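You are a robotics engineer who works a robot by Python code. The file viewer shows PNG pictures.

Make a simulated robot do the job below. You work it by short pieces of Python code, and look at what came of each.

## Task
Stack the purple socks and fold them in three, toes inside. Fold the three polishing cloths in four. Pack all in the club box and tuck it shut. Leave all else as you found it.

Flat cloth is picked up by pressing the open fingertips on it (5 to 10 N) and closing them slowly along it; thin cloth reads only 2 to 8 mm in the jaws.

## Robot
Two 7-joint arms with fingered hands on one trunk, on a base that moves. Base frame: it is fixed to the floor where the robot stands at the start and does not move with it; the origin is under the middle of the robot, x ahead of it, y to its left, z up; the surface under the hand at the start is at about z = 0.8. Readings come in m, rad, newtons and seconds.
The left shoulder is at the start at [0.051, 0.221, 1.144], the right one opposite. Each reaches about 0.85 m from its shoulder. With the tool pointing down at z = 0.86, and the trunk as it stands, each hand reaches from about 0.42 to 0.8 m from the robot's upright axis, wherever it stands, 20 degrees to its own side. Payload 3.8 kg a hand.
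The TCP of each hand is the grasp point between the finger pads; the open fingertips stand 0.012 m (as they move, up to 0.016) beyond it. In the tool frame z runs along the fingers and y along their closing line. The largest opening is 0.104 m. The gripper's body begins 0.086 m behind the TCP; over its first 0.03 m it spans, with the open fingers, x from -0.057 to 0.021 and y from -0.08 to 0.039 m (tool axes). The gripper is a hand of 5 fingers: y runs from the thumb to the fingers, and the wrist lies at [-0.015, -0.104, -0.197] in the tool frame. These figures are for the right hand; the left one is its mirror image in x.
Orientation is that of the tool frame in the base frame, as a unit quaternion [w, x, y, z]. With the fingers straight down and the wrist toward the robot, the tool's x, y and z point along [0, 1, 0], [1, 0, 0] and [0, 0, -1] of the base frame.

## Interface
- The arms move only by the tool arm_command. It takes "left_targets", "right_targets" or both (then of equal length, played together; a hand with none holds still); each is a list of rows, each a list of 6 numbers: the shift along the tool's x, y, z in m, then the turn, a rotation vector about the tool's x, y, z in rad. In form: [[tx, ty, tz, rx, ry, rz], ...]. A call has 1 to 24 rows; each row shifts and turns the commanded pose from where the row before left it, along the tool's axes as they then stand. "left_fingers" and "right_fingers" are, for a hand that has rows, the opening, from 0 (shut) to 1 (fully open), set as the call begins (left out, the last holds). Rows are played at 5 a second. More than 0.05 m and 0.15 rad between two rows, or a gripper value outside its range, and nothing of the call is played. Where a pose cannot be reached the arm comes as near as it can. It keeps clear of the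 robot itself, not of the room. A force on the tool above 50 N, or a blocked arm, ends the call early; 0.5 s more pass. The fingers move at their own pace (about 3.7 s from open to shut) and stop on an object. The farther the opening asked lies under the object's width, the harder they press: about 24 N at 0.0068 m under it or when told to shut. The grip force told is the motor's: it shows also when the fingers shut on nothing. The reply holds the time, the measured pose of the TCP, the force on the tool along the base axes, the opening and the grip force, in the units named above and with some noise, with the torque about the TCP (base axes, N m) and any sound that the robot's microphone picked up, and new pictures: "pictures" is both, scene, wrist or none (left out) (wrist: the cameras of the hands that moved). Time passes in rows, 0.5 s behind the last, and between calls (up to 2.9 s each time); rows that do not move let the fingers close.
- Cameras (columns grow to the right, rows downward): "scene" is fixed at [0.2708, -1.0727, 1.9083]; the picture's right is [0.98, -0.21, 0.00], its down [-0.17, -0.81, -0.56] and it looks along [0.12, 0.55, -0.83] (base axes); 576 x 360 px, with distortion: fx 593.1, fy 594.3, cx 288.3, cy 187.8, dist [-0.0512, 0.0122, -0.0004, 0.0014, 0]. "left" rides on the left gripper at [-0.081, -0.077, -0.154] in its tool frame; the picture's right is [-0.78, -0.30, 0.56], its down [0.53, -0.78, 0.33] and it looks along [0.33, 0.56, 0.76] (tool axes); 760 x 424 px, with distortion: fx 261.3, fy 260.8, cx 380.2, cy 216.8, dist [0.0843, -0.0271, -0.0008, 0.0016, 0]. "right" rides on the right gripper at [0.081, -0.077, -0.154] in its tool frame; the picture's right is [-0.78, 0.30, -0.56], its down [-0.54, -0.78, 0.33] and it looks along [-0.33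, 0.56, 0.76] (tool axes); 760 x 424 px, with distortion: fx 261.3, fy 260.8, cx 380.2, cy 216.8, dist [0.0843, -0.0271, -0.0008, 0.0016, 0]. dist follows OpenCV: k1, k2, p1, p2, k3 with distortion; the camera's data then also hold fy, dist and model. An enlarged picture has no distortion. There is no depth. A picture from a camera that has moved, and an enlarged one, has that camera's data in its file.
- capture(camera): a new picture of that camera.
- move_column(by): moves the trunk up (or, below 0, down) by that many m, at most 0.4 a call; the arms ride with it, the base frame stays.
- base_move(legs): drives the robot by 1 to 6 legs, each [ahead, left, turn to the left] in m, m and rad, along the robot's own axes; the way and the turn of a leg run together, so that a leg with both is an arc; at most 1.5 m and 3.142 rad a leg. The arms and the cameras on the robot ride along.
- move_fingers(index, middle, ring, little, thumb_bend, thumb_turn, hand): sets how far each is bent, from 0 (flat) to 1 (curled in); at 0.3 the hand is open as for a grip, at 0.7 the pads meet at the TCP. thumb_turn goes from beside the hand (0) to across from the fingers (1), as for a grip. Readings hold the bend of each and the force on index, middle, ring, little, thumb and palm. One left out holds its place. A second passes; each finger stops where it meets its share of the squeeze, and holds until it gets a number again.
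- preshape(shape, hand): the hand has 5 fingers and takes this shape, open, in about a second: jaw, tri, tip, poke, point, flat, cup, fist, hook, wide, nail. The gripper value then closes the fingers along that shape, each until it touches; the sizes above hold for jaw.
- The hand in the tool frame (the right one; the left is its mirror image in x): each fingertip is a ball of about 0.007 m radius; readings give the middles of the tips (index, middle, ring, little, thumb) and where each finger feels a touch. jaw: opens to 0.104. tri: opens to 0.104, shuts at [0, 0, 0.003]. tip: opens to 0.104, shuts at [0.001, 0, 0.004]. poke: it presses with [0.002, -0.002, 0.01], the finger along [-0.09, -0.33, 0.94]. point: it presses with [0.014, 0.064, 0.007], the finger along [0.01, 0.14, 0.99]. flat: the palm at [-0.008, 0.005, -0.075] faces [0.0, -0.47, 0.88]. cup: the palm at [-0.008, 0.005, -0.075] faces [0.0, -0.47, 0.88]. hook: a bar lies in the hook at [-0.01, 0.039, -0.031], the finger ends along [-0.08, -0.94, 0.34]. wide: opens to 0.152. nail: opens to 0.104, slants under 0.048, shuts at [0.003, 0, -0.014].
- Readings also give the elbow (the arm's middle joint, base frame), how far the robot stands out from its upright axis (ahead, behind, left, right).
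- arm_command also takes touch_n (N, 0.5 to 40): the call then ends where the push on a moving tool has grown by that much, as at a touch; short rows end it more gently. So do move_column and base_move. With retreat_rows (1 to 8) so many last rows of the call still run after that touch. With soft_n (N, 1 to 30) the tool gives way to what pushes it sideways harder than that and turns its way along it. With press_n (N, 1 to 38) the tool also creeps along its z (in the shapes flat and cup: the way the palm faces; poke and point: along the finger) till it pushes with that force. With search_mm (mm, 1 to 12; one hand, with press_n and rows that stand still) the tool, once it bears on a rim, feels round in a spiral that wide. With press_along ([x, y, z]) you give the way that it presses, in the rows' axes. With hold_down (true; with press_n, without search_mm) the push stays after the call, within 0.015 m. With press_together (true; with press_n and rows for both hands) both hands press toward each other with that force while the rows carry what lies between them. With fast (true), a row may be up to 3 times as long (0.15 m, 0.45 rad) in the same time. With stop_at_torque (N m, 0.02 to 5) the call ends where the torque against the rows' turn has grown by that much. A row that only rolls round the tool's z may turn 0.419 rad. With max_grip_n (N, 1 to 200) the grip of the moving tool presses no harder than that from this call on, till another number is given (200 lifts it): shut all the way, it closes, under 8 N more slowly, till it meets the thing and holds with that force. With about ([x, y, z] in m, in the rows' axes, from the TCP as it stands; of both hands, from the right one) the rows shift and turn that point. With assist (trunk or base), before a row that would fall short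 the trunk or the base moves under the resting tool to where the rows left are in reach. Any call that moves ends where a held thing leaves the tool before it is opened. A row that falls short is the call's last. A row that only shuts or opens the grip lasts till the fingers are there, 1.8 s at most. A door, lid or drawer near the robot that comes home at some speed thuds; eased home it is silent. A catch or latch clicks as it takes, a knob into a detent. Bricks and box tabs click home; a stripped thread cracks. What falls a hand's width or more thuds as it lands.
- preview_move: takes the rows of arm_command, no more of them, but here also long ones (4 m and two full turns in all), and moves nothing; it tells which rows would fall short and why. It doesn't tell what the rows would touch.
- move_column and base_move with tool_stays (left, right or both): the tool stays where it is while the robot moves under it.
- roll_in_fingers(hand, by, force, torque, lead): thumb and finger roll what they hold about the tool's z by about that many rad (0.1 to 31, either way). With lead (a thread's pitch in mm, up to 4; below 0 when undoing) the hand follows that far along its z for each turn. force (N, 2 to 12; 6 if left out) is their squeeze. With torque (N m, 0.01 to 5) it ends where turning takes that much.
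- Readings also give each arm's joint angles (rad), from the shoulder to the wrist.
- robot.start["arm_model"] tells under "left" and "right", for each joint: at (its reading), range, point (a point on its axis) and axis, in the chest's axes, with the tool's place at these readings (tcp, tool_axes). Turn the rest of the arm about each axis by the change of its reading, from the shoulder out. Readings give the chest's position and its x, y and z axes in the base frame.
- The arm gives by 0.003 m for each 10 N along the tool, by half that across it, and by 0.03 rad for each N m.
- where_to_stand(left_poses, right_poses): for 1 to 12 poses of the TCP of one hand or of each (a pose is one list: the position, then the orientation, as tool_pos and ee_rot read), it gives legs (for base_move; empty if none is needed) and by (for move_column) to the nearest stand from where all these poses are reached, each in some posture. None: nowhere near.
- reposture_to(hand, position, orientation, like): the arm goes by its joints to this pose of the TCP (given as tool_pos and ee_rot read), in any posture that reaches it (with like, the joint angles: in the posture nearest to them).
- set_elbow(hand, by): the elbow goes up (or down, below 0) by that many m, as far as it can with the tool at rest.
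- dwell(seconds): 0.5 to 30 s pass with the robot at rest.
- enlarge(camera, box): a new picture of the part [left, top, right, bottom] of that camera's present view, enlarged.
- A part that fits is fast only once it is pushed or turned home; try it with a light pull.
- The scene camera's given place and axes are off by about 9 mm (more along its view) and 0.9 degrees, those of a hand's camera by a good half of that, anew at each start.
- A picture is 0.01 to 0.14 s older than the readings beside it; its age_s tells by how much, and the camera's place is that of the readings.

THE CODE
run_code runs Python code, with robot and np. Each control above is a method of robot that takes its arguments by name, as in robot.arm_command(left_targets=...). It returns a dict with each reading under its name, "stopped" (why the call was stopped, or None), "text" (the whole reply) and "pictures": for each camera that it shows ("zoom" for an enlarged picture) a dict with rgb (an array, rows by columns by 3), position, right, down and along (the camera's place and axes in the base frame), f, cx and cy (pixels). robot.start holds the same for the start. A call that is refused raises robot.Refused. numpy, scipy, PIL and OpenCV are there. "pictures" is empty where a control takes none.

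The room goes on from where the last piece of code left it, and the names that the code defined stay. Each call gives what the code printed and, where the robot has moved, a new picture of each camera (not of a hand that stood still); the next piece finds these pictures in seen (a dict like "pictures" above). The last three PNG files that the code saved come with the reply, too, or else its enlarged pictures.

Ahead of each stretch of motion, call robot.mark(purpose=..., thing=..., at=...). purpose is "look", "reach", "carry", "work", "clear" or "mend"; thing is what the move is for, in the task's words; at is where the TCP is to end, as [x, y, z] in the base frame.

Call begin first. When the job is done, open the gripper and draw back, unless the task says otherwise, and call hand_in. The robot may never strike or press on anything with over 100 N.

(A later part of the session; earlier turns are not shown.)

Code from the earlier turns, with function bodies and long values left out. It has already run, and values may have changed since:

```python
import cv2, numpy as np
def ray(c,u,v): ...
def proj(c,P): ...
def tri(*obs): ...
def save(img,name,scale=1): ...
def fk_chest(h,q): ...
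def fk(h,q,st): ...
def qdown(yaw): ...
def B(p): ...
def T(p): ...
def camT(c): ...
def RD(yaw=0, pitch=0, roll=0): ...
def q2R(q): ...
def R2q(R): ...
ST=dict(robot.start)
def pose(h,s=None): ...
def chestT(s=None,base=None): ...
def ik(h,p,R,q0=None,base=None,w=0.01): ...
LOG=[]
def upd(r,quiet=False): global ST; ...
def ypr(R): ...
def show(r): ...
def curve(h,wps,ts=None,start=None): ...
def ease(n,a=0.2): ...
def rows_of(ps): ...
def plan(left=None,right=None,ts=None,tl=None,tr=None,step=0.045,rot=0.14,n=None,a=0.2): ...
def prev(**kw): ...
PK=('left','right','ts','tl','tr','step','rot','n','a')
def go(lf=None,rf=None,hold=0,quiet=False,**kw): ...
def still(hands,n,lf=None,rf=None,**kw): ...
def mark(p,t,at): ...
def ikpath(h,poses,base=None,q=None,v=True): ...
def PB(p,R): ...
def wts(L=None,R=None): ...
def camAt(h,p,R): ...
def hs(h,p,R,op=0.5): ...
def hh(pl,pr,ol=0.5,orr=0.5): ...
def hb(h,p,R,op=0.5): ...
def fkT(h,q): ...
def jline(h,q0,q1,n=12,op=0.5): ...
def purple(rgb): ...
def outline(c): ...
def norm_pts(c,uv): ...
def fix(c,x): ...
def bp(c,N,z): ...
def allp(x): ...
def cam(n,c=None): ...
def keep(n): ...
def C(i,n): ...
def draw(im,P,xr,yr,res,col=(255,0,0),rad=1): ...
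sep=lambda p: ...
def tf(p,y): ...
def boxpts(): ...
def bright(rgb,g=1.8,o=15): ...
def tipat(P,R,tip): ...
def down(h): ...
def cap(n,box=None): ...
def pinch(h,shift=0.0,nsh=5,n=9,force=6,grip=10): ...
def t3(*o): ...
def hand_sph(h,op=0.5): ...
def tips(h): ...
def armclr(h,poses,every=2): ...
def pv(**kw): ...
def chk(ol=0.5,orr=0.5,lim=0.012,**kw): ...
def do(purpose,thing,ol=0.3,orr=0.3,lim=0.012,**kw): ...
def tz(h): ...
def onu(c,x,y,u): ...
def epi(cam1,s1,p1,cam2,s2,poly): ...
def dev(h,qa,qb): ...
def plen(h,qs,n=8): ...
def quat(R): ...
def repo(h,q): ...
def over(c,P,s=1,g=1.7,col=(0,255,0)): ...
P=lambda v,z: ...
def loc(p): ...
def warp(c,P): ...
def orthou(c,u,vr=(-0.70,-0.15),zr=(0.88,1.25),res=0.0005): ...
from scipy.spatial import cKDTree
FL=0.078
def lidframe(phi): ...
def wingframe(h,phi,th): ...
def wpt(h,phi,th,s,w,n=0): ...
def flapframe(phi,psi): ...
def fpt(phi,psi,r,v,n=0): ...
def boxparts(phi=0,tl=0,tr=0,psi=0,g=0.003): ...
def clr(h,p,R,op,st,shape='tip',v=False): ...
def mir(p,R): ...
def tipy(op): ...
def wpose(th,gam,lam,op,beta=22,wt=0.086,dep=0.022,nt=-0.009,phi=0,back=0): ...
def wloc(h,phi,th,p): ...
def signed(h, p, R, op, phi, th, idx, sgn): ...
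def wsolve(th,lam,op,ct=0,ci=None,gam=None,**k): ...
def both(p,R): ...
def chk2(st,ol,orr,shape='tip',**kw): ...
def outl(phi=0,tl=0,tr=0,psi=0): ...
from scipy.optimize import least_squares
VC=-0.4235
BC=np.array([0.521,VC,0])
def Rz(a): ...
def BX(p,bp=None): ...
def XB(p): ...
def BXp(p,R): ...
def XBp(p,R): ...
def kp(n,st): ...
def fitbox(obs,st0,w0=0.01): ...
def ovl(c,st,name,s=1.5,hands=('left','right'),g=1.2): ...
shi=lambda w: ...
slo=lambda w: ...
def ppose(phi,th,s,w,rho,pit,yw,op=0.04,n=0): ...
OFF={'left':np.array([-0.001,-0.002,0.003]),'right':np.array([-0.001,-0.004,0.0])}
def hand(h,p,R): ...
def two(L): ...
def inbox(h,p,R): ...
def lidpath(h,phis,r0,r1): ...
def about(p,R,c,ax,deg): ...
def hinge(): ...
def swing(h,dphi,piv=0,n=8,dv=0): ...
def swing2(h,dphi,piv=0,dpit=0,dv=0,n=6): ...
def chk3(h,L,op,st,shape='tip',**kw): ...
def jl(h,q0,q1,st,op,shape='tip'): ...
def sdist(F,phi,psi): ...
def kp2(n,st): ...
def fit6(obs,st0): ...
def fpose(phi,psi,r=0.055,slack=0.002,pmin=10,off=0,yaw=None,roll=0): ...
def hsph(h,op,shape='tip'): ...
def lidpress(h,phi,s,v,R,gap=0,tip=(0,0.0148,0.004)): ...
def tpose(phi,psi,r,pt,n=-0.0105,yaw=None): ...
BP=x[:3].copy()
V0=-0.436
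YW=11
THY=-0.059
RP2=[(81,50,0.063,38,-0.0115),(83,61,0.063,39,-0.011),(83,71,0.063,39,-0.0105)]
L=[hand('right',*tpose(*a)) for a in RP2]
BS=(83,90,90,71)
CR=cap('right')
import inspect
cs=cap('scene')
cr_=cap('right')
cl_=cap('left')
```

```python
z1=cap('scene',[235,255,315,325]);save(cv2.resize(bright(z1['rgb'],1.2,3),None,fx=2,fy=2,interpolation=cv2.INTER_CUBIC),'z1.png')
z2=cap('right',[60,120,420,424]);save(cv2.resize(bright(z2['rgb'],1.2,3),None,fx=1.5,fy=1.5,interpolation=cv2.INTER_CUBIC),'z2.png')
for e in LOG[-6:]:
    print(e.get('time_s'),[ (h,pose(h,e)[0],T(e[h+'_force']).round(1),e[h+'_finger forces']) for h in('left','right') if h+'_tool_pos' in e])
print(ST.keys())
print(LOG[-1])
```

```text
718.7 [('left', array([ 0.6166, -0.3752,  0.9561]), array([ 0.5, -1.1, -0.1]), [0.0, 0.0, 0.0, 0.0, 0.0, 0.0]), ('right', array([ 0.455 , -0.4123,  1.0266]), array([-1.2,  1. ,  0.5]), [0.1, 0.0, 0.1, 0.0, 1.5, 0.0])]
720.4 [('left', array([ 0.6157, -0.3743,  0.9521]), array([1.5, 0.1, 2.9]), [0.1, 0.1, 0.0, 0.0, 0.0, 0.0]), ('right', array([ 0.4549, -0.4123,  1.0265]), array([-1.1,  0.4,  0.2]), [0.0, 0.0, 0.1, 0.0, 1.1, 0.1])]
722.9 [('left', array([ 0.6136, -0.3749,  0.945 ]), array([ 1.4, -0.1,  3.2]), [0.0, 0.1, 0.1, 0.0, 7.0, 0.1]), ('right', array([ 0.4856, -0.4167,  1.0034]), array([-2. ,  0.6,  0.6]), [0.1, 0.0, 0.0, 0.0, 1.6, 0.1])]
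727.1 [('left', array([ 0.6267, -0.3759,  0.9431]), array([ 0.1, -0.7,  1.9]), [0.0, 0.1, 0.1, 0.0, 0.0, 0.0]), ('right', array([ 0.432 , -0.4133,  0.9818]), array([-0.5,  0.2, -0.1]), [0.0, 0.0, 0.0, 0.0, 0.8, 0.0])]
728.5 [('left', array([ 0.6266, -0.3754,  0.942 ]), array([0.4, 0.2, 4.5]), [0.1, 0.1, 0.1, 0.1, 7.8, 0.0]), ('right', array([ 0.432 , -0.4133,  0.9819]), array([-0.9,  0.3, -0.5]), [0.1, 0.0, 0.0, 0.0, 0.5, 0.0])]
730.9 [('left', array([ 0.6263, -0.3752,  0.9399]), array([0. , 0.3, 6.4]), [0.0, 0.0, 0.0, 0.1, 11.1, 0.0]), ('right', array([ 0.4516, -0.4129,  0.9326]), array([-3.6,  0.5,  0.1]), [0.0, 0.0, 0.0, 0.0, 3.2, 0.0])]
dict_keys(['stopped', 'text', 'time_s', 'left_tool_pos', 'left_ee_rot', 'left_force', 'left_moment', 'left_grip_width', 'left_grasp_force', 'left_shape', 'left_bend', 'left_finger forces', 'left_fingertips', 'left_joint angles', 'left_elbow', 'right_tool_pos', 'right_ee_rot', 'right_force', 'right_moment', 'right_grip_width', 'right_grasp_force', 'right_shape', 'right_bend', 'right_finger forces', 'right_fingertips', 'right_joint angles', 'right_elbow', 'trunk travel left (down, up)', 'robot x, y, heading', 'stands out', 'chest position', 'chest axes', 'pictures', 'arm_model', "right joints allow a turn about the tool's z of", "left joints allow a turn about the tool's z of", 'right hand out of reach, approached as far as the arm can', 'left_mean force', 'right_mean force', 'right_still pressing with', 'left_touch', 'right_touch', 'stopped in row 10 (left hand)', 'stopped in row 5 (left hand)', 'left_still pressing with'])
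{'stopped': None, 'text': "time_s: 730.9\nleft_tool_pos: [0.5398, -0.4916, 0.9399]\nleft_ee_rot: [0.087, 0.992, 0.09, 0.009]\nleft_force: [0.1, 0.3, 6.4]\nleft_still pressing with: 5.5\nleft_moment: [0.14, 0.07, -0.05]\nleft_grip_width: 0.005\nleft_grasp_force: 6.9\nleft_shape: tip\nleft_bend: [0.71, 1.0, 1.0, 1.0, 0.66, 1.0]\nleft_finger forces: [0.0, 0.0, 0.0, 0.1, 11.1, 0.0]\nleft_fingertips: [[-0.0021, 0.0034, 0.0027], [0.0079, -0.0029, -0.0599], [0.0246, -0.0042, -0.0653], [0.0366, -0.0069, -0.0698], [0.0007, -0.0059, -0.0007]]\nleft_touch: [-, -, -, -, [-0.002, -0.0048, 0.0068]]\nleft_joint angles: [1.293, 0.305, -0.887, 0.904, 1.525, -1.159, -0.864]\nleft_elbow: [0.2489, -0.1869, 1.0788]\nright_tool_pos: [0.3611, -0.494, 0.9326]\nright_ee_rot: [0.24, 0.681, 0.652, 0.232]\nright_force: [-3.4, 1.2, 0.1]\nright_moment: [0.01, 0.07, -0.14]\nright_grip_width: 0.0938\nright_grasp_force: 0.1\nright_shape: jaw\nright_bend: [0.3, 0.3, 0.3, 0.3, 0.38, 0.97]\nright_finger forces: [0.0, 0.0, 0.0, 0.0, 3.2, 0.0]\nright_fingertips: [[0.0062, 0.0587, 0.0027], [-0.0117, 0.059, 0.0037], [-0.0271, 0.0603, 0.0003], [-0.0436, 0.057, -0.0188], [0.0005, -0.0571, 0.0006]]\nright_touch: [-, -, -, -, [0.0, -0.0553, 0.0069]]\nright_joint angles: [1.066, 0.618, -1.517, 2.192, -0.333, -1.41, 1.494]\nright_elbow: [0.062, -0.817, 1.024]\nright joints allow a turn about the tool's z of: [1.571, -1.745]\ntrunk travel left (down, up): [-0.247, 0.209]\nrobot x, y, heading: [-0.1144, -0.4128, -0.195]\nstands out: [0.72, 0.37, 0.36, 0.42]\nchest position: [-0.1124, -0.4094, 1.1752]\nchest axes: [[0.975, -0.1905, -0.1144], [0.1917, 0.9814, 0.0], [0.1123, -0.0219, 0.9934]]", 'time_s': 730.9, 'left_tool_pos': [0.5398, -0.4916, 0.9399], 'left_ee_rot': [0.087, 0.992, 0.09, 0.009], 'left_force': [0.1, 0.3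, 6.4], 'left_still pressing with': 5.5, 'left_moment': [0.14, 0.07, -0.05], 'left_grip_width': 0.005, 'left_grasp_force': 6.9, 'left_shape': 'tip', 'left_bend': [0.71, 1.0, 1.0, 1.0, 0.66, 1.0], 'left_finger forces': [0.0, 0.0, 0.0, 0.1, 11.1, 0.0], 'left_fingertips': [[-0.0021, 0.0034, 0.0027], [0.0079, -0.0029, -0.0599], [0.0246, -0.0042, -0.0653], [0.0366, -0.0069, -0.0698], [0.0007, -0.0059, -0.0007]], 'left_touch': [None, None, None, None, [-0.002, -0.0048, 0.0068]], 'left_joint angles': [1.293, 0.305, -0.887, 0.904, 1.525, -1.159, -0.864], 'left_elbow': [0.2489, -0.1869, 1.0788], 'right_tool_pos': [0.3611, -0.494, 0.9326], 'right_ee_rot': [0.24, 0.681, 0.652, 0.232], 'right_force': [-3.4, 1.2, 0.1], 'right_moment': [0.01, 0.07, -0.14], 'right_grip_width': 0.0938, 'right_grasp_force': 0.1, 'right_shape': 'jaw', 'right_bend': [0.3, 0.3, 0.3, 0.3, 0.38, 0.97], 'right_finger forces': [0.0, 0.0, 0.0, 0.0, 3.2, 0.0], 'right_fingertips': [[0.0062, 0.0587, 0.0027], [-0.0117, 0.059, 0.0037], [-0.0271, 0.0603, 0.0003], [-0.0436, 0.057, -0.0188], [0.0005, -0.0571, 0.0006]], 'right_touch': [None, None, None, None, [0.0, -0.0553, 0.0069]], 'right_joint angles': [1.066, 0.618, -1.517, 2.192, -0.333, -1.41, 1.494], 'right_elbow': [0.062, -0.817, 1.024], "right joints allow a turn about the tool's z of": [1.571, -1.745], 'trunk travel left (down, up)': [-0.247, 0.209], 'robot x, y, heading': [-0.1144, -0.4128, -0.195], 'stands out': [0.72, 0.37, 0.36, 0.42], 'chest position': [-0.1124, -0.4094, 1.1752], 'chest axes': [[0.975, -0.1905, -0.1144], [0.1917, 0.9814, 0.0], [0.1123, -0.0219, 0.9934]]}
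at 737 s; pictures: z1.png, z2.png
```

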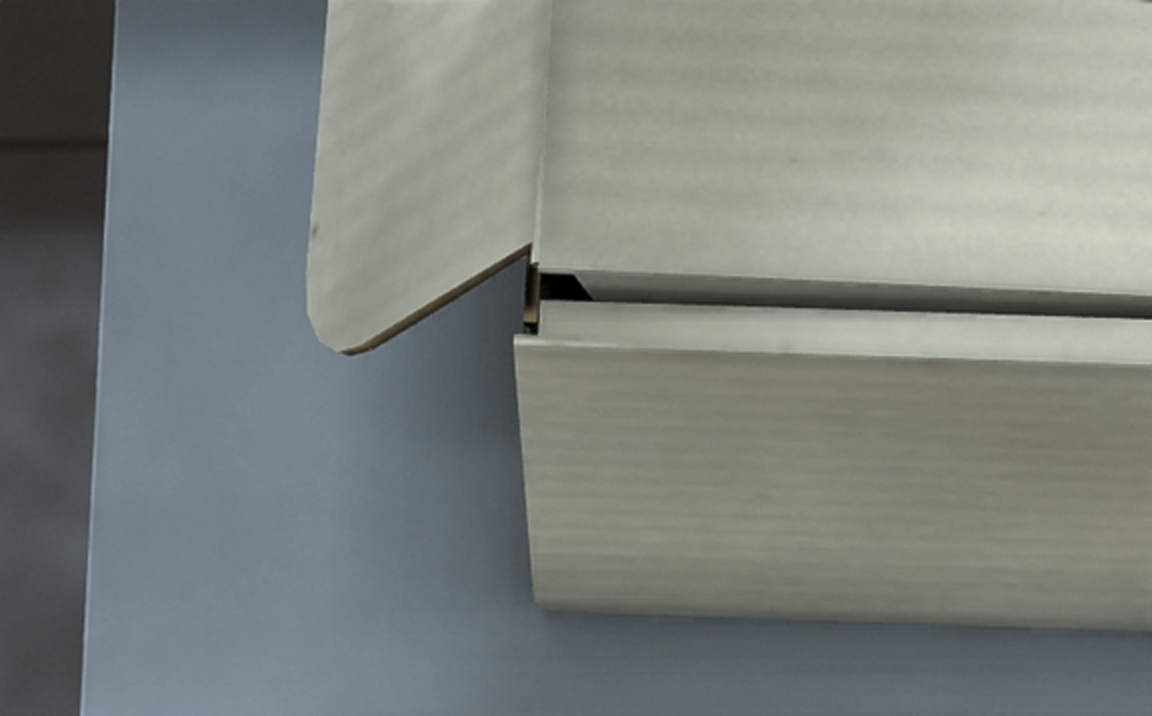

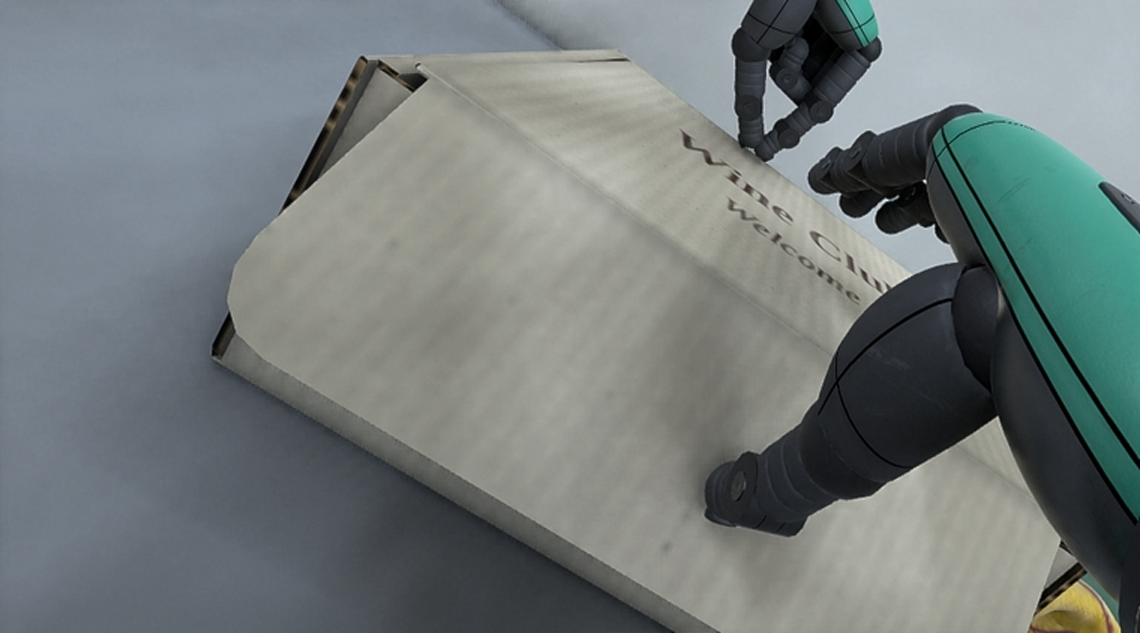

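```python
def fitl(pts,lines,st0,prior=0.3):
    # pts: (name,cam,scale,x,y); lines: (r,cam,scale,x,y) a point on the flap line at distance r from the crease
    x0=np.r_[BP,st0];sc=np.array([0.01,0.01,3,30,30])
    def f(x):
        st=[x[3],90,90,x[4]];r=[]
        for n,c,s,u,v in pts:
            o,d=ray(c,u/s,v/s);e=BX(kp2(n,st),x[:3])-o;r+=list(e-(e@d)*d)
        for rr,c,s,u,v in lines:
            o,d=ray(c,u/s,v/s);a=BX(fpt(x[3],x[4],rr,VC-0.1),x[:3]);b=BX(fpt(x[3],x[4],rr,VC+0.1),x[:3]);n=np.cross(b-a,d);r.append((a-o)@n/np.linalg.norm(n))
        return np.r_[np.array(r)/0.002,(x-x0)/sc*prior]
    s=least_squares(f,x0,x_scale=sc);e=f(s.x)*2;k=3*len(pts)
    print('BP',s.x[:3].round(4),'phi,psi',s.x[3:].round(1),'res',[(o[0],round(float(a),1)) for o,a in zip(pts,np.linalg.norm(e[:k].reshape(-1,3),axis=1))],e[k:-5].round(1))
    return s.x
def thumb_rn(x):
    p=tips('right')[1]-OFF['right'];q=XB(p,x[:3]);o,ef,nf=flapframe(x[3],x[4]);return q.round(4),round(float((q-o)@ef),4),round(float((q-o)@nf),4)
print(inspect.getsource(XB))
P1=[('RF',z1,2,515,337),('RF0',z1,2,535,603),('cr',z1,2,531,245),('fr',z1,2,325,345)]
P2=[('LF',z2,1.5,362,57),('LF0',z2,1.5,212,355),('cl',z2,1.5,424,70),('LR',z2,1.5,617,50)]
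L2=[(FL,z2,1.5,270,362),(FL,z2,1.5,715,632),(0,z2,1.5,600,195),(0,z2,1.5,800,332)]
L1=[(FL,z1,2,327,10),(FL,z1,2,310,280),(0,z1,2,551,10)]
for P,L in((P1,L1),(P2,L2),(P1+P2,L1+L2)):
    x=fitl(P,L,[88,53]);print(thumb_rn(x))
print(proj(z2,tips('right'))*1.5)
```

```text
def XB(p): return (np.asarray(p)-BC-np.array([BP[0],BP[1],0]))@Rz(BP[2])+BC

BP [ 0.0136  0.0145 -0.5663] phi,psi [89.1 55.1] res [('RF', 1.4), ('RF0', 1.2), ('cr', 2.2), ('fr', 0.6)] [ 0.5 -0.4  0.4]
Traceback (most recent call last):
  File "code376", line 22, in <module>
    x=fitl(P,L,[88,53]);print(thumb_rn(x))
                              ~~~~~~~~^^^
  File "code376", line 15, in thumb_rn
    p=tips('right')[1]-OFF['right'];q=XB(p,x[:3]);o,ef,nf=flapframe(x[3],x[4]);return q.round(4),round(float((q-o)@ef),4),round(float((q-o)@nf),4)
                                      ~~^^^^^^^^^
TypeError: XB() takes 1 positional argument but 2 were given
at 737 s; pictures: none, as the robot has not moved
```

```python
def thumb_rn(x):
    p=tips('right')[1]-OFF['right'];q=(p-BC-np.array([x[0],x[1],0]))@Rz(x[2])+BC;o,ef,nf=flapframe(x[3],x[4]);return q.round(4),round(float((q-o)@ef),4),round(float((q-o)@nf),4)
for P,L in((P1,L1),(P2,L2),(P1+P2,L1+L2)):
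    x=fitl(P,L,[88,53]);print(thumb_rn(x))
print(proj(z2,tips('right'))*1.5)
print(XB(tips('left')-OFF['left']))
print(PK)
```

```text
BP [ 0.0136  0.0145 -0.5663] phi,psi [89.1 55.1] res [('RF', 1.4), ('RF0', 1.2), ('cr', 2.2), ('fr', 0.6)] [ 0.5 -0.4  0.4]
(array([ 0.3955, -0.4309,  0.8962]), 0.0447, -0.0091)
BP [ 0.0193  0.018  -2.8998] phi,psi [88.8 40.2] res [('LF', 3.3), ('LF0', 2.2), ('cl', 1.1), ('LR', 4.2)] [-1.5 -1.1  0.1  1.8]
(array([ 0.3904, -0.4398,  0.8962]), 0.0501, 0.0004)
BP [ 0.017   0.0143 -1.9652] phi,psi [88.6 54.6] res [('RF', 1.6), ('RF0', 3.1), ('cr', 3.2), ('fr', 4.3), ('LF', 6.2), ('LF0', 3.3), ('cl', 4.2), ('LR', 5.5)] [-0.4  0.  -0.9 -1.2 -2.5  1.1  2.3]
(array([ 0.3924, -0.4339,  0.8962]), 0.0478, -0.0101)
[[838.0499 186.9015]
 [747.2869 504.772 ]]
[[ 0.6093 -0.3881  0.9348]
 [ 0.6079 -0.3781  0.9366]]
('left', 'right', 'ts', 'tl', 'tr', 'step', 'rot', 'n', 'a')
at 737 s; pictures: none, as the robot has not moved
```

```python
BP=np.array([0.017,0.0143,-1.97])
def rimpsi(phi,t=0.0015):
    o=flapframe(phi,0)[0];d=np.array([0.423-o[0],0.922-o[2]]);L=np.linalg.norm(d)
    return np.degrees(np.arctan2(-d[0],d[1])%(2*np.pi)-np.arcsin(t/L))-phi,L
for ph in(88.6,88,87,86,85,83,80,77,74,70,67): print(ph,np.round(rimpsi(ph),3))
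RP=[(88.6,55,0.068,40),(87,62,0.067,41),(85,71,0.066,42),(83,76,0.065,42),(80,81,0.064,42),(74,87,0.063,42),(68,92,0.062,41),(62,98,0.061,40),(59.5,104,0.060,40),(59.5,112,0.058,41)]
for a in RP:
    p,R=tpose(*a);c=clr('right',p,R,1.0,(a[0],90,90,a[1]),'jaw')
    S=hsph('right',1.0,'jaw');A=S[:,:3]@R.T+p;P=boxparts(a[0],90,90,a[1]);m=~((S[:,1]<-0.03)&(S[:,2]>-0.02))
    print(a,hand('right',p,R)[0].round(4),c,'flap w/o tip',round(float((cKDTree(P['flap']).query(A[m])[0]-S[m,3]-0.002).min()),3))
```

```text
88.6 [39.433  0.009]
88 [48.527  0.011]
87 [58.952  0.013]
86 [65.843  0.017]
85 [70.73  0.02]
83 [77.295  0.026]
80 [83.37   0.036]
77 [87.478  0.046]
74 [90.659  0.056]
70 [94.15   0.069]
67 [96.441  0.079]
(88.6, 55, 0.068, 40) [ 0.4398 -0.4129  0.9188] {'lid': (0.016, 0), 'wl': (0.113, 0), 'wr': (0.091, 26), 'flap': (-0.001, 40), 'wall': (0.034, 40)} flap w/o tip 0.032
(87, 62, 0.067, 41) [ 0.4446 -0.4132  0.9214] {'lid': (0.015, 0), 'wl': (0.113, 0), 'wr': (0.089, 26), 'flap': (-0.001, 40), 'wall': (0.028, 40)} flap w/o tip 0.031
(85, 71, 0.066, 42) [ 0.4514 -0.4135  0.9248] {'lid': (0.015, 0), 'wl': (0.113, 0), 'wr': (0.086, 26), 'flap': (-0.001, 40), 'wall': (0.021, 40)} flap w/o tip 0.03
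(83, 76, 0.065, 42) [ 0.4554 -0.4137  0.9305] {'lid': (0.016, 0), 'wl': (0.113, 0), 'wr': (0.086, 26), 'flap': (-0.001, 40), 'wall': (0.017, 40)} flap w/o tip 0.029
(80, 81, 0.064, 42) [ 0.4592 -0.4138  0.9401] {'lid': (0.019, 0), 'wl': (0.114, 0), 'wr': (0.086, 26), 'flap': (-0.001, 40), 'wall': (0.013, 40)} flap w/o tip 0.028
(74, 87, 0.063, 42) [ 0.464  -0.414   0.9604] {'lid': (0.025, 0), 'wl': (0.116, 0), 'wr': (0.087, 26), 'flap': (-0.001, 40), 'wall': (0.008, 40)} flap w/o tip 0.028
(68, 92, 0.062, 41) [ 0.4706 -0.4141  0.98  ] {'lid': (0.03, 0), 'wl': (0.117, 0), 'wr': (0.088, 26), 'flap': (-0.001, 40), 'wall': (0.012, 40)} flap w/o tip 0.028
(62, 98, 0.061, 40) [ 0.48   -0.4143  0.9982] {'lid': (0.035, 0), 'wl': (0.118, 0), 'wr': (0.089, 36), 'flap': (-0.001, 40), 'wall': (0.027, 40)} flap w/o tip 0.028
(59.5, 104, 0.06, 40) [ 0.4877 -0.4145  1.0046] {'lid': (0.038, 0), 'wl': (0.119, 0), 'wr': (0.088, 36), 'flap': (-0.001, 40), 'wall': (0.034, 40)} flap w/o tip 0.027
(59.5, 112, 0.058, 41) [ 0.4951 -0.4149  1.0041] {'lid': (0.033, 44), 'wl': (0.121, 0), 'wr': (0.086, 36), 'flap': (-0.001, 40), 'wall': (0.034, 40)} flap w/o tip 0.024
at 737 s; pictures: none, as the robot has not moved
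```

```python
L=[hand('right',*tpose(*a)) for a in RP[:4]]
mark('work','tuck flap of the club box',L[-1][0])
r=go(right=L[:1],step=0.007)
r=go(right=L[1:4],step=0.004)
print(ST['right_fingertips'][4],ST['right_touch'][4])
z1=cap('scene',[235,245,315,315]);save(cv2.resize(bright(z1['rgb'],1.2,3),None,fx=2,fy=2,interpolation=cv2.INTER_CUBIC),'z1.png')
z2=cap('right',[60,120,420,424]);save(cv2.resize(bright(z2['rgb'],1.2,3),None,fx=1.5,fy=1.5,interpolation=cv2.INTER_CUBIC),'z2.png')
```

```text
t 738.5 stopped: None
  left [ 0.6264 -0.3751  0.9393] [-68.2  10.1   0.1] F [0.7 0.5 6.1] w 0.0056 g 7.1 ff [0.0, 0.0, 0.0, 0.1, 10.1, 0.0]
  right [ 0.4406 -0.4129  0.9201] [ 9.1 40.2 -0.2] F [-1.7  0.6  1.7] w 0.0932 g 0.1 ff [0.0, 0.0, 0.1, 0.1, 2.3, 0.0]
  > right joints allow a turn about the tool's z of: [1.571, -1.92]
t 739.0 stopped: stopped in row 1 (left hand): the held thing left the tool; the commanded pose is now the measured one
  left [ 0.6261 -0.3752  0.9403] [-68.4  10.2   0.1] F [0.5 0.5 7.3] w 0.0022 g 6.9 ff [0.0, 0.0, 0.1, 0.0, 12.9, 0.1]
  right [ 0.4408 -0.413   0.9197] [ 9.  40.1 -0.1] F [-1.7  0.2  1.6] w 0.0928 g 0.0 ff [0.0, 0.1, 0.1, 0.0, 2.4, 0.1]
  > right joints allow a turn about the tool's z of: [1.571, -1.92]
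  > stopped in row 1 (left hand): the held thing left the tool; the commanded pose is now the measured one
[-0.0001, -0.0549, 0.0008] [-0.0024, -0.0545, 0.0073]
at 739 s; pictures: scene, right, z1.png, z2.png
```

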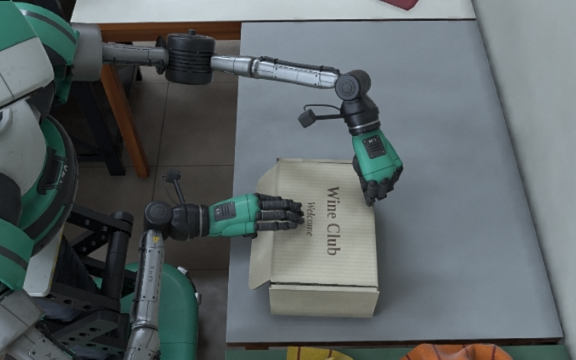

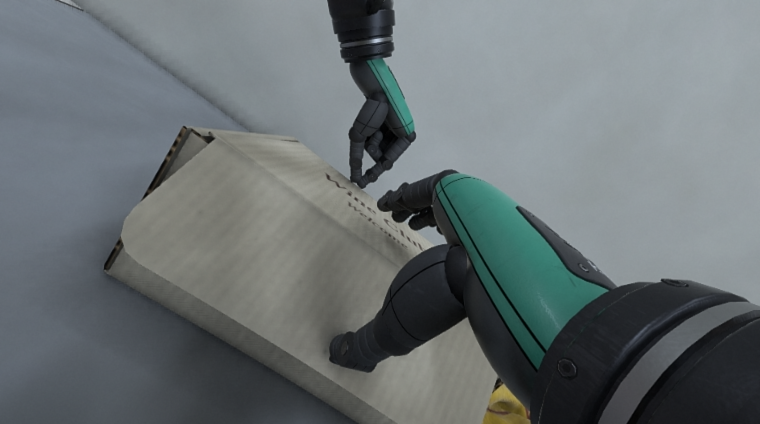

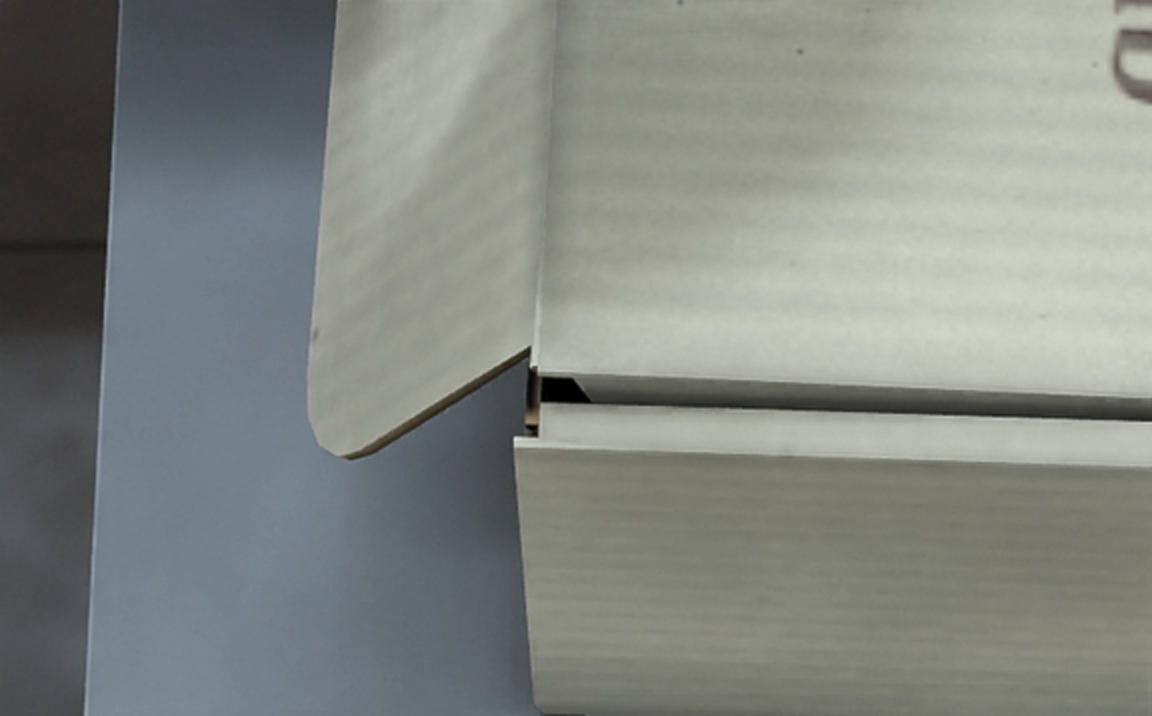

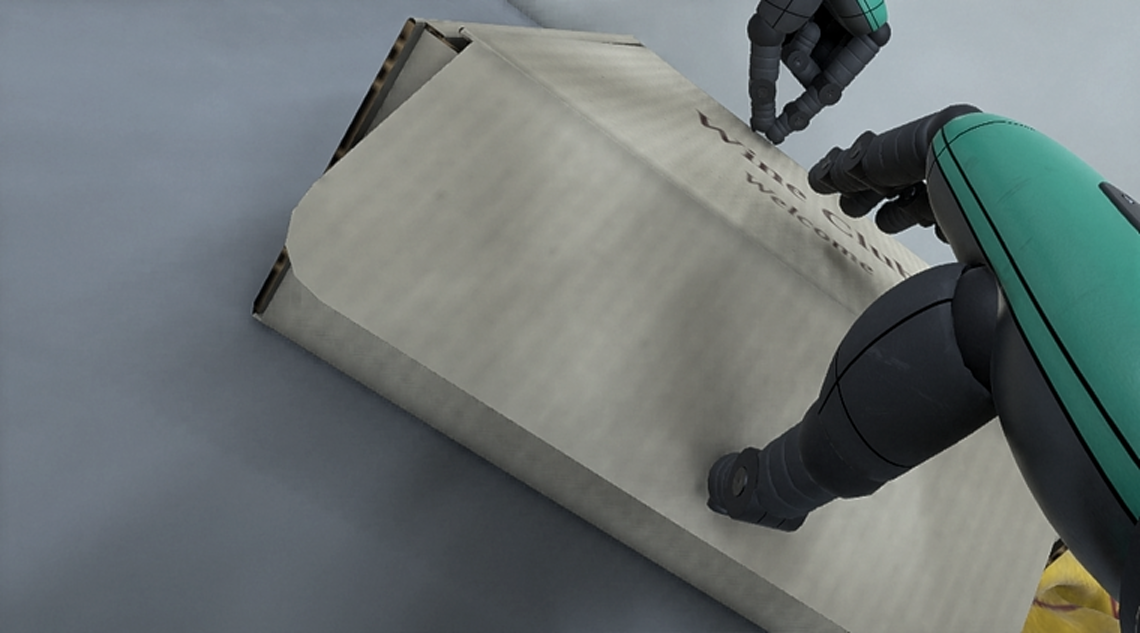

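```python
print([l for l in LOG[-1]['text'].split('\n') if 'press' in l or 'left_' in l])
print([l for l in LOG[-2]['text'].split('\n') if 'press' in l])
```

```text
['left_tool_pos: [0.5396, -0.4916, 0.9403]', 'left_ee_rot: [0.088, 0.992, 0.089, 0.009]', 'left_force: [0.6, 0.4, 7.3]', 'left_still pressing with: 5.5', 'left_moment: [0.14, 0.13, -0.09]', 'left_grip_width: 0.0022', 'left_grasp_force: 6.9', 'left_shape: tip', 'left_bend: [0.71, 1.0, 1.0, 1.0, 0.67, 1.0]', 'left_finger forces: [0.0, 0.0, 0.1, 0.0, 12.9, 0.1]', 'left_fingertips: [[-0.0021, 0.003, 0.0044], [0.0079, -0.0029, -0.0599], [0.0246, -0.0042, -0.0653], [0.0366, -0.0069, -0.0698], [0.0026, -0.0056, 0.0007]]', 'left_touch: [-, -, -, -, [-0.0013, -0.005, 0.0065]]', 'left_joint angles: [1.293, 0.305, -0.885, 0.909, 1.524, -1.159, -0.862]', 'left_elbow: [0.2491, -0.1871, 1.078]']
['left_still pressing with: 5.5']
at 739 s; pictures: none, as the robot has not moved
```

```python
r=go(right=L[1:4],step=0.004)
print(ST['right_fingertips'][4],ST['right_touch'][4])
def look2():
    global z1,z2
    z1=cap('scene',[235,240,315,320]);save(cv2.resize(bright(z1['rgb'],1.2,3),None,fx=2,fy=2,interpolation=cv2.INTER_CUBIC),'z1.png')
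    z2=cap('right',[60,80,420,424]);save(cv2.resize(bright(z2['rgb'],1.2,3),None,fx=1.5,fy=1.5,interpolation=cv2.INTER_CUBIC),'z2.png')
look2()
```

```text
t 743.3 stopped: None
  left [ 0.6274 -0.3761  0.9403] [-68.4  10.2   0.1] F [ 2.2 -1.9  4.9] w 0.0 g 6.5 ff [0.0, 0.0, 0.0, 0.1, 8.6, 0.0]
  right [ 0.4555 -0.4136  0.93  ] [ 9.1 41.4 -0.2] F [-3.7  1.4 -0.1] w 0.0952 g 0.0 ff [0.0, 0.1, 0.1, 0.1, 3.1, 0.0]
  > right joints allow a turn about the tool's z of: [1.571, -1.92]
[0.0013, -0.0587, 0.0006] [-0.0005, -0.0576, 0.0072]
at 744 s; pictures: scene, right, z1.png, z2.png
```

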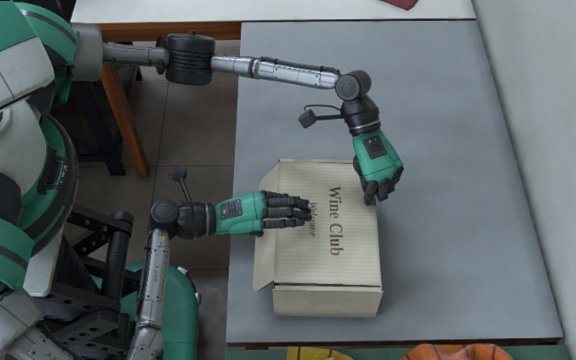

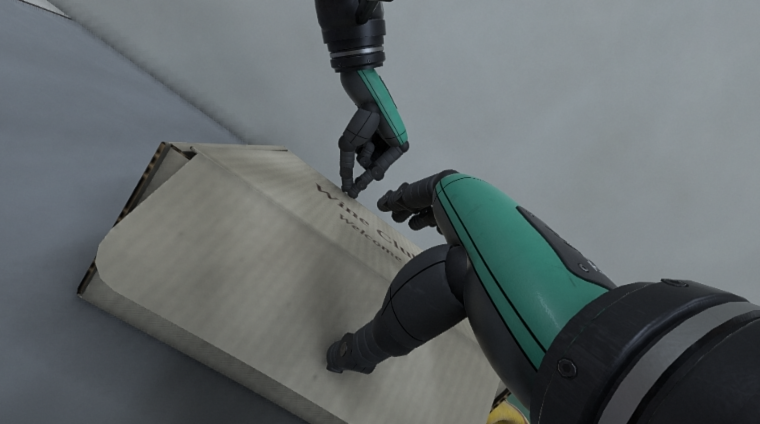

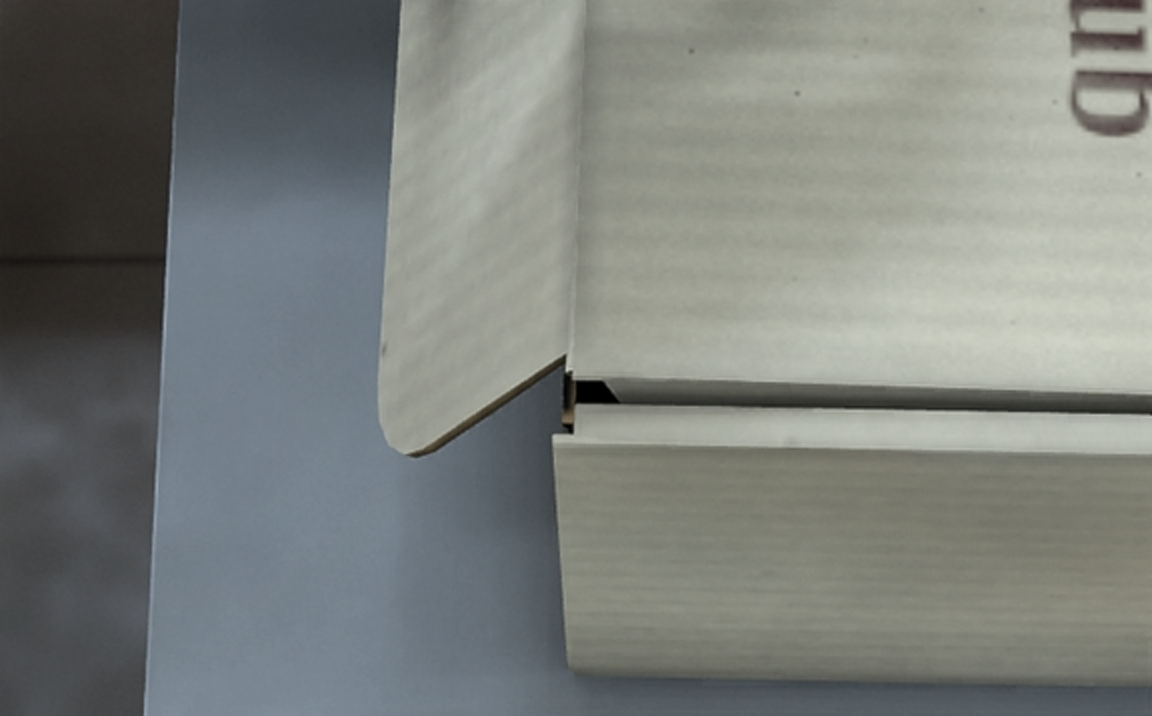

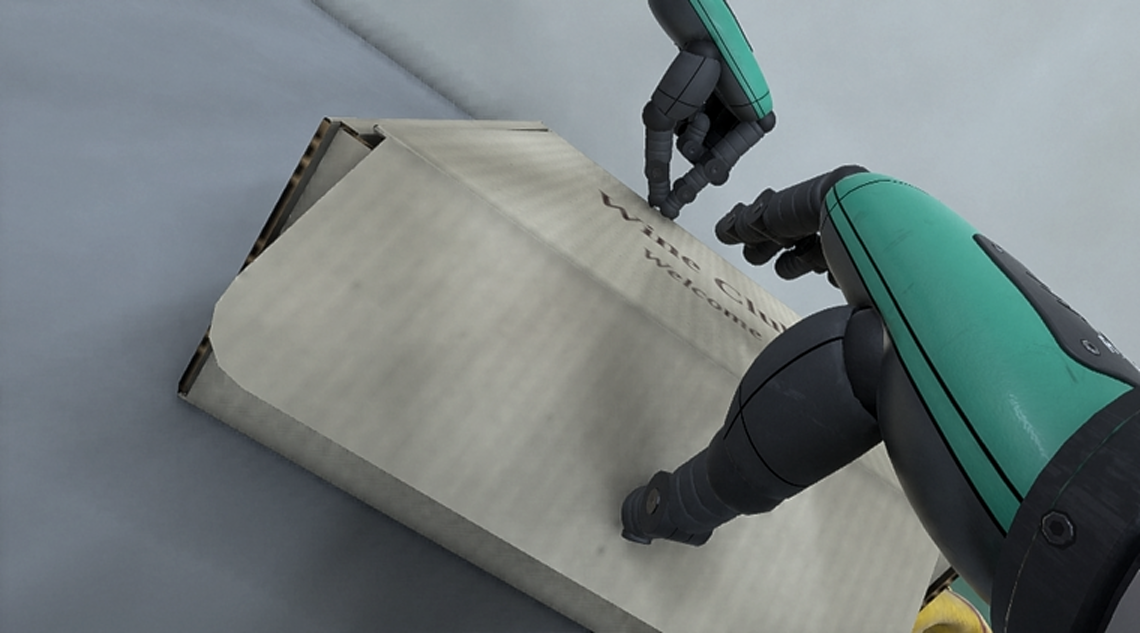

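```python
z3=cap('scene',[240,150,400,325]);save(cv2.resize(bright(z3['rgb'],1.2,3),None,fx=2.5,fy=2.5,interpolation=cv2.INTER_CUBIC),'z3.png')
z4=cap('scene',[255,270,395,325]);save(cv2.resize(bright(z4['rgb'],1.2,3),None,fx=2.5,fy=2.5,interpolation=cv2.INTER_CUBIC),'z4.png')
P1=[('RF',z1,2,553,435),('RF0',z1,2,568,670),('cr',z1,2,566,356),('fr',z1,2,393,447)]
P2=[('LF',z2,1.5,327,119),('LF0',z2,1.5,178,394),('cl',z2,1.5,381,131),('LR',z2,1.5,541,122)]
L2=[(FL,z2,1.5,245,392),(FL,z2,1.5,630,632),(0,z2,1.5,560,250),(0,z2,1.5,720,362)]
L1=[(FL,z1,2,400,10),(FL,z1,2,380,370),(0,z1,2,585,10)]
for P,L in((P1,L1),(P1+P2,L1+L2)):
    x=fitl(P,L,[88,58]);print(thumb_rn(x))
print(ST['left_fingertips'],ST['left_touch'],XB(tips('left')-OFF['left']))
```

```text
BP [ 0.0196  0.0128 -0.59  ] phi,psi [89.2 56.6] res [('RF', 1.7), ('RF0', 1.5), ('cr', 2.3), ('fr', 0.7)] [ 0.5 -0.6  0.2]
(array([ 0.3936, -0.4294,  0.8907]), 0.0496, -0.0092)
BP [ 0.0209  0.0137 -1.148 ] phi,psi [88.6 56.4] res [('RF', 1.4), ('RF0', 3.1), ('cr', 3.0), ('fr', 3.8), ('LF', 6.3), ('LF0', 2.9), ('cl', 4.1), ('LR', 5.7)] [ 0.4  0.2 -0.6 -1.6 -5.7  2.9  3. ]
(array([ 0.3924, -0.4316,  0.8907]), 0.052, -0.0084)
[[-0.0027, 0.0008, 0.0037], [0.0083, -0.0036, -0.0571], [0.0251, -0.0044, -0.0642], [0.0369, -0.0057, -0.0686], [0.0031, -0.0067, -0.0009]] [None, None, None, None, [0.0003, -0.0069, 0.0057]] [[ 0.6083 -0.3877  0.9338]
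 [ 0.6103 -0.3779  0.937 ]]
at 746 s; pictures: z3.png, z4.png
```

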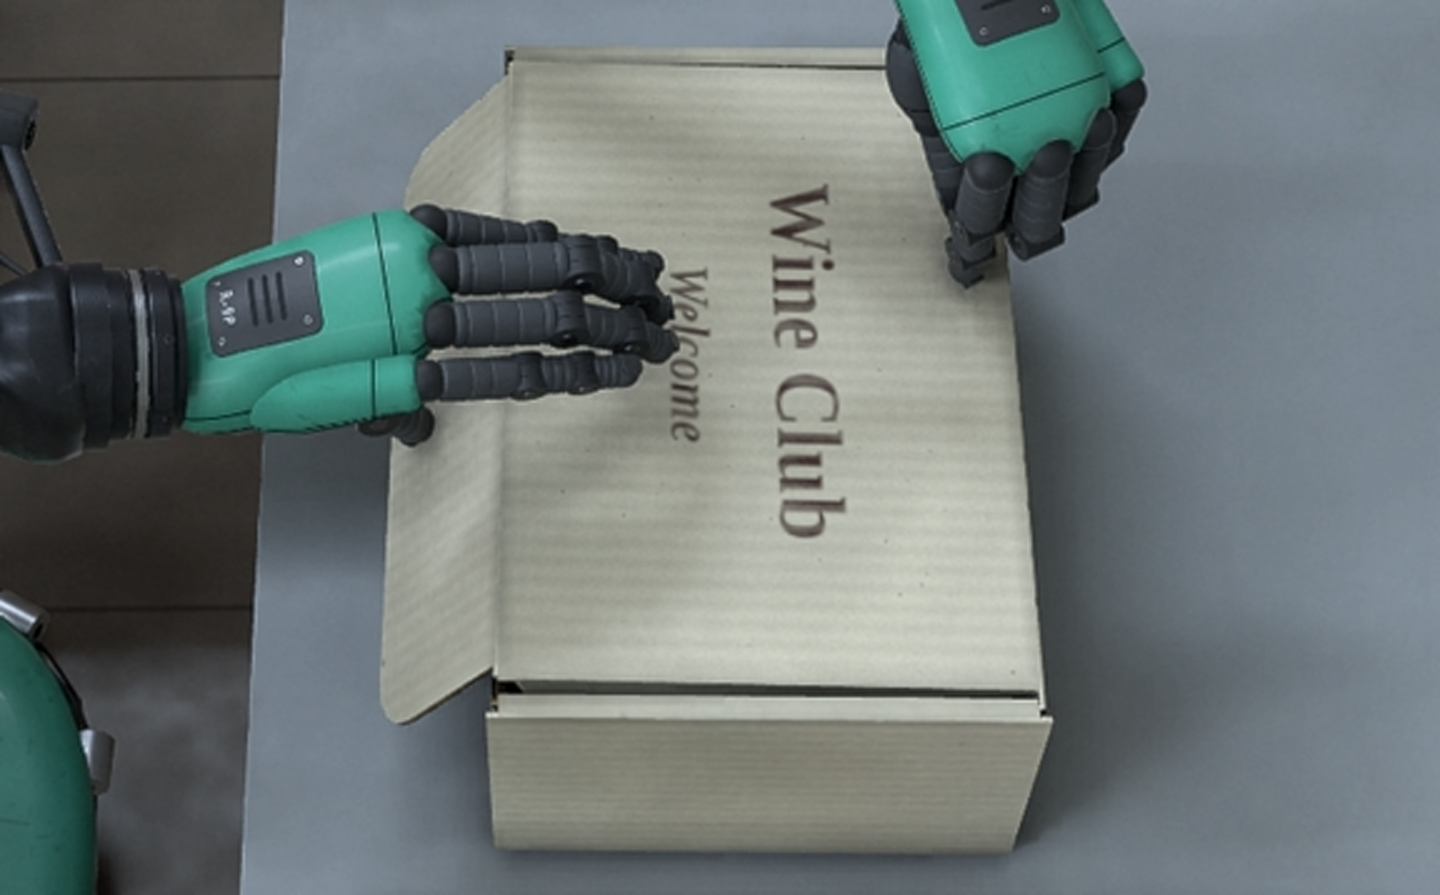

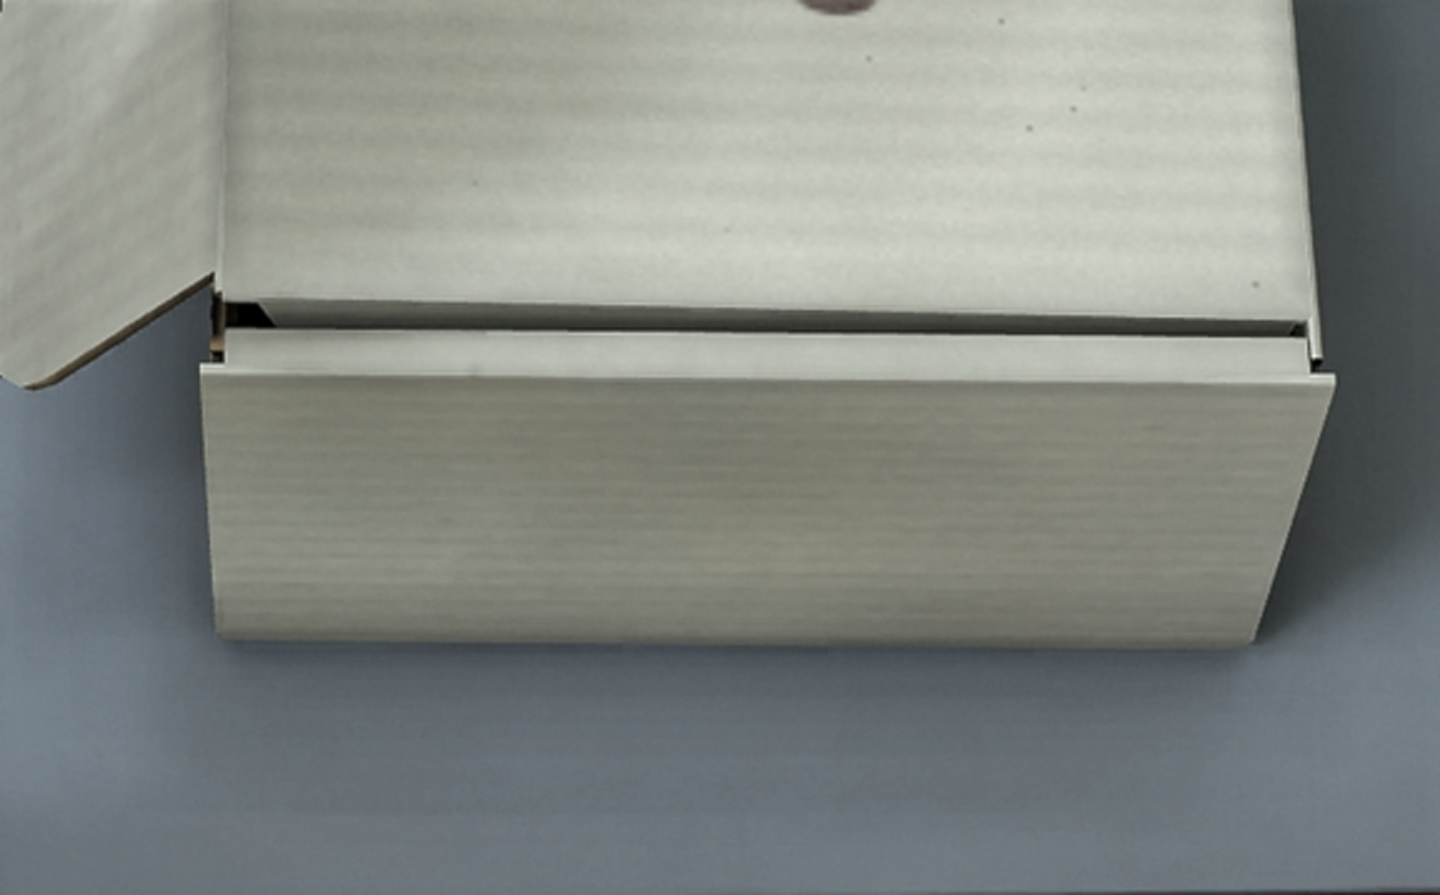

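```python
BP=np.array([0.0209,0.0137,-1.15])
for op in(1,0.7,0.45,0.2,0):
    S=hsph('right',op,'jaw');print(op);print(S[9:18].round(3).tolist())
print([(j['range']) for j in robot.start['arm_model']['right']['joints']] if 'joints' in robot.start['arm_model']['right'] else robot.start['arm_model']['right'])
```

```text
1
[[-0.011, 0.056, -0.023, 0.008], [-0.011, 0.055, -0.036, 0.008], [-0.011, 0.055, -0.036, 0.011], [-0.011, 0.038, -0.058, 0.011], [-0.011, 0.022, -0.08, 0.011], [-0.028, 0.059, 0.0, 0.008], [-0.028, 0.058, -0.012, 0.008], [-0.028, 0.056, -0.024, 0.008], [-0.028, 0.055, -0.036, 0.008]]
0.7
[[-0.011, 0.045, -0.023, 0.008], [-0.011, 0.046, -0.036, 0.008], [-0.011, 0.046, -0.036, 0.011], [-0.011, 0.034, -0.058, 0.011], [-0.011, 0.022, -0.08, 0.011], [-0.028, 0.043, 0.0, 0.008], [-0.028, 0.044, -0.012, 0.008], [-0.028, 0.045, -0.024, 0.008], [-0.028, 0.046, -0.036, 0.008]]
0.45
[[-0.011, 0.036, -0.023, 0.008], [-0.011, 0.038, -0.036, 0.008], [-0.011, 0.038, -0.036, 0.011], [-0.011, 0.03, -0.058, 0.011], [-0.011, 0.022, -0.08, 0.011], [-0.028, 0.03, 0.0, 0.008], [-0.028, 0.033, -0.012, 0.008], [-0.028, 0.036, -0.024, 0.008], [-0.028, 0.038, -0.036, 0.008]]
0.2
[[-0.011, 0.026, -0.023, 0.008], [-0.011, 0.031, -0.036, 0.008], [-0.011, 0.031, -0.036, 0.011], [-0.011, 0.026, -0.058, 0.011], [-0.011, 0.022, -0.08, 0.011], [-0.028, 0.017, 0.0, 0.008], [-0.028, 0.022, -0.012, 0.008], [-0.028, 0.026, -0.024, 0.008], [-0.028, 0.031, -0.036, 0.008]]
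0
[[-0.011, 0.019, -0.023, 0.008], [-0.011, 0.025, -0.036, 0.008], [-0.011, 0.025, -0.036, 0.011], [-0.011, 0.024, -0.058, 0.011], [-0.011, 0.022, -0.08, 0.011], [-0.028, 0.007, 0.0, 0.008], [-0.028, 0.013, -0.012, 0.008], [-0.028, 0.019, -0.024, 0.008], [-0.028, 0.025, -0.036, 0.008]]
{'at': [-0.56706, 0.6737, 1.03097, 2.17014, 1.19154, -1.34582, -0.20193], 'range': [[-1.15192, 2.96706], [-0.40143, 2.56563], [-2.56563, 2.56563], [0.03491, 2.51327], [-2.86234, 2.86234], [-2.00713, 2.00713], [-3.00197, 3.00197]], 'point': [[0.0397, -0.152, 0.0002], [0.0397, -0.221, 0.0003], [0.003, -0.2756, -0.0575], [-0.0615, -0.423, -0.1871], [0.0276, -0.4706, -0.146], [0.2132, -0.5155, -0.0307], [0.2521, -0.5157, -0.0696]], 'axis': [[0.0, -1.0, 0.0001], [-0.8436, 0.0001, 0.5369], [-0.4196, -0.6239, -0.6592], [-0.5515, -0.4016, 0.7311], [0.832, -0.2015, 0.5169], [-0.1482, -0.9786, -0.143], [0.7067, -0.0036, -0.7075]], 'slides': [False, False, False, False, False, False, False], 'tcp': [0.3441, -0.5011, -0.2116], 'tool_axes': [[0.0064, 1.0, 0.0012], [0.9903, -0.0065, 0.1386], [0.1386, 0.0003, -0.9903]]}
at 746 s; pictures: none, as the robot has not moved
```

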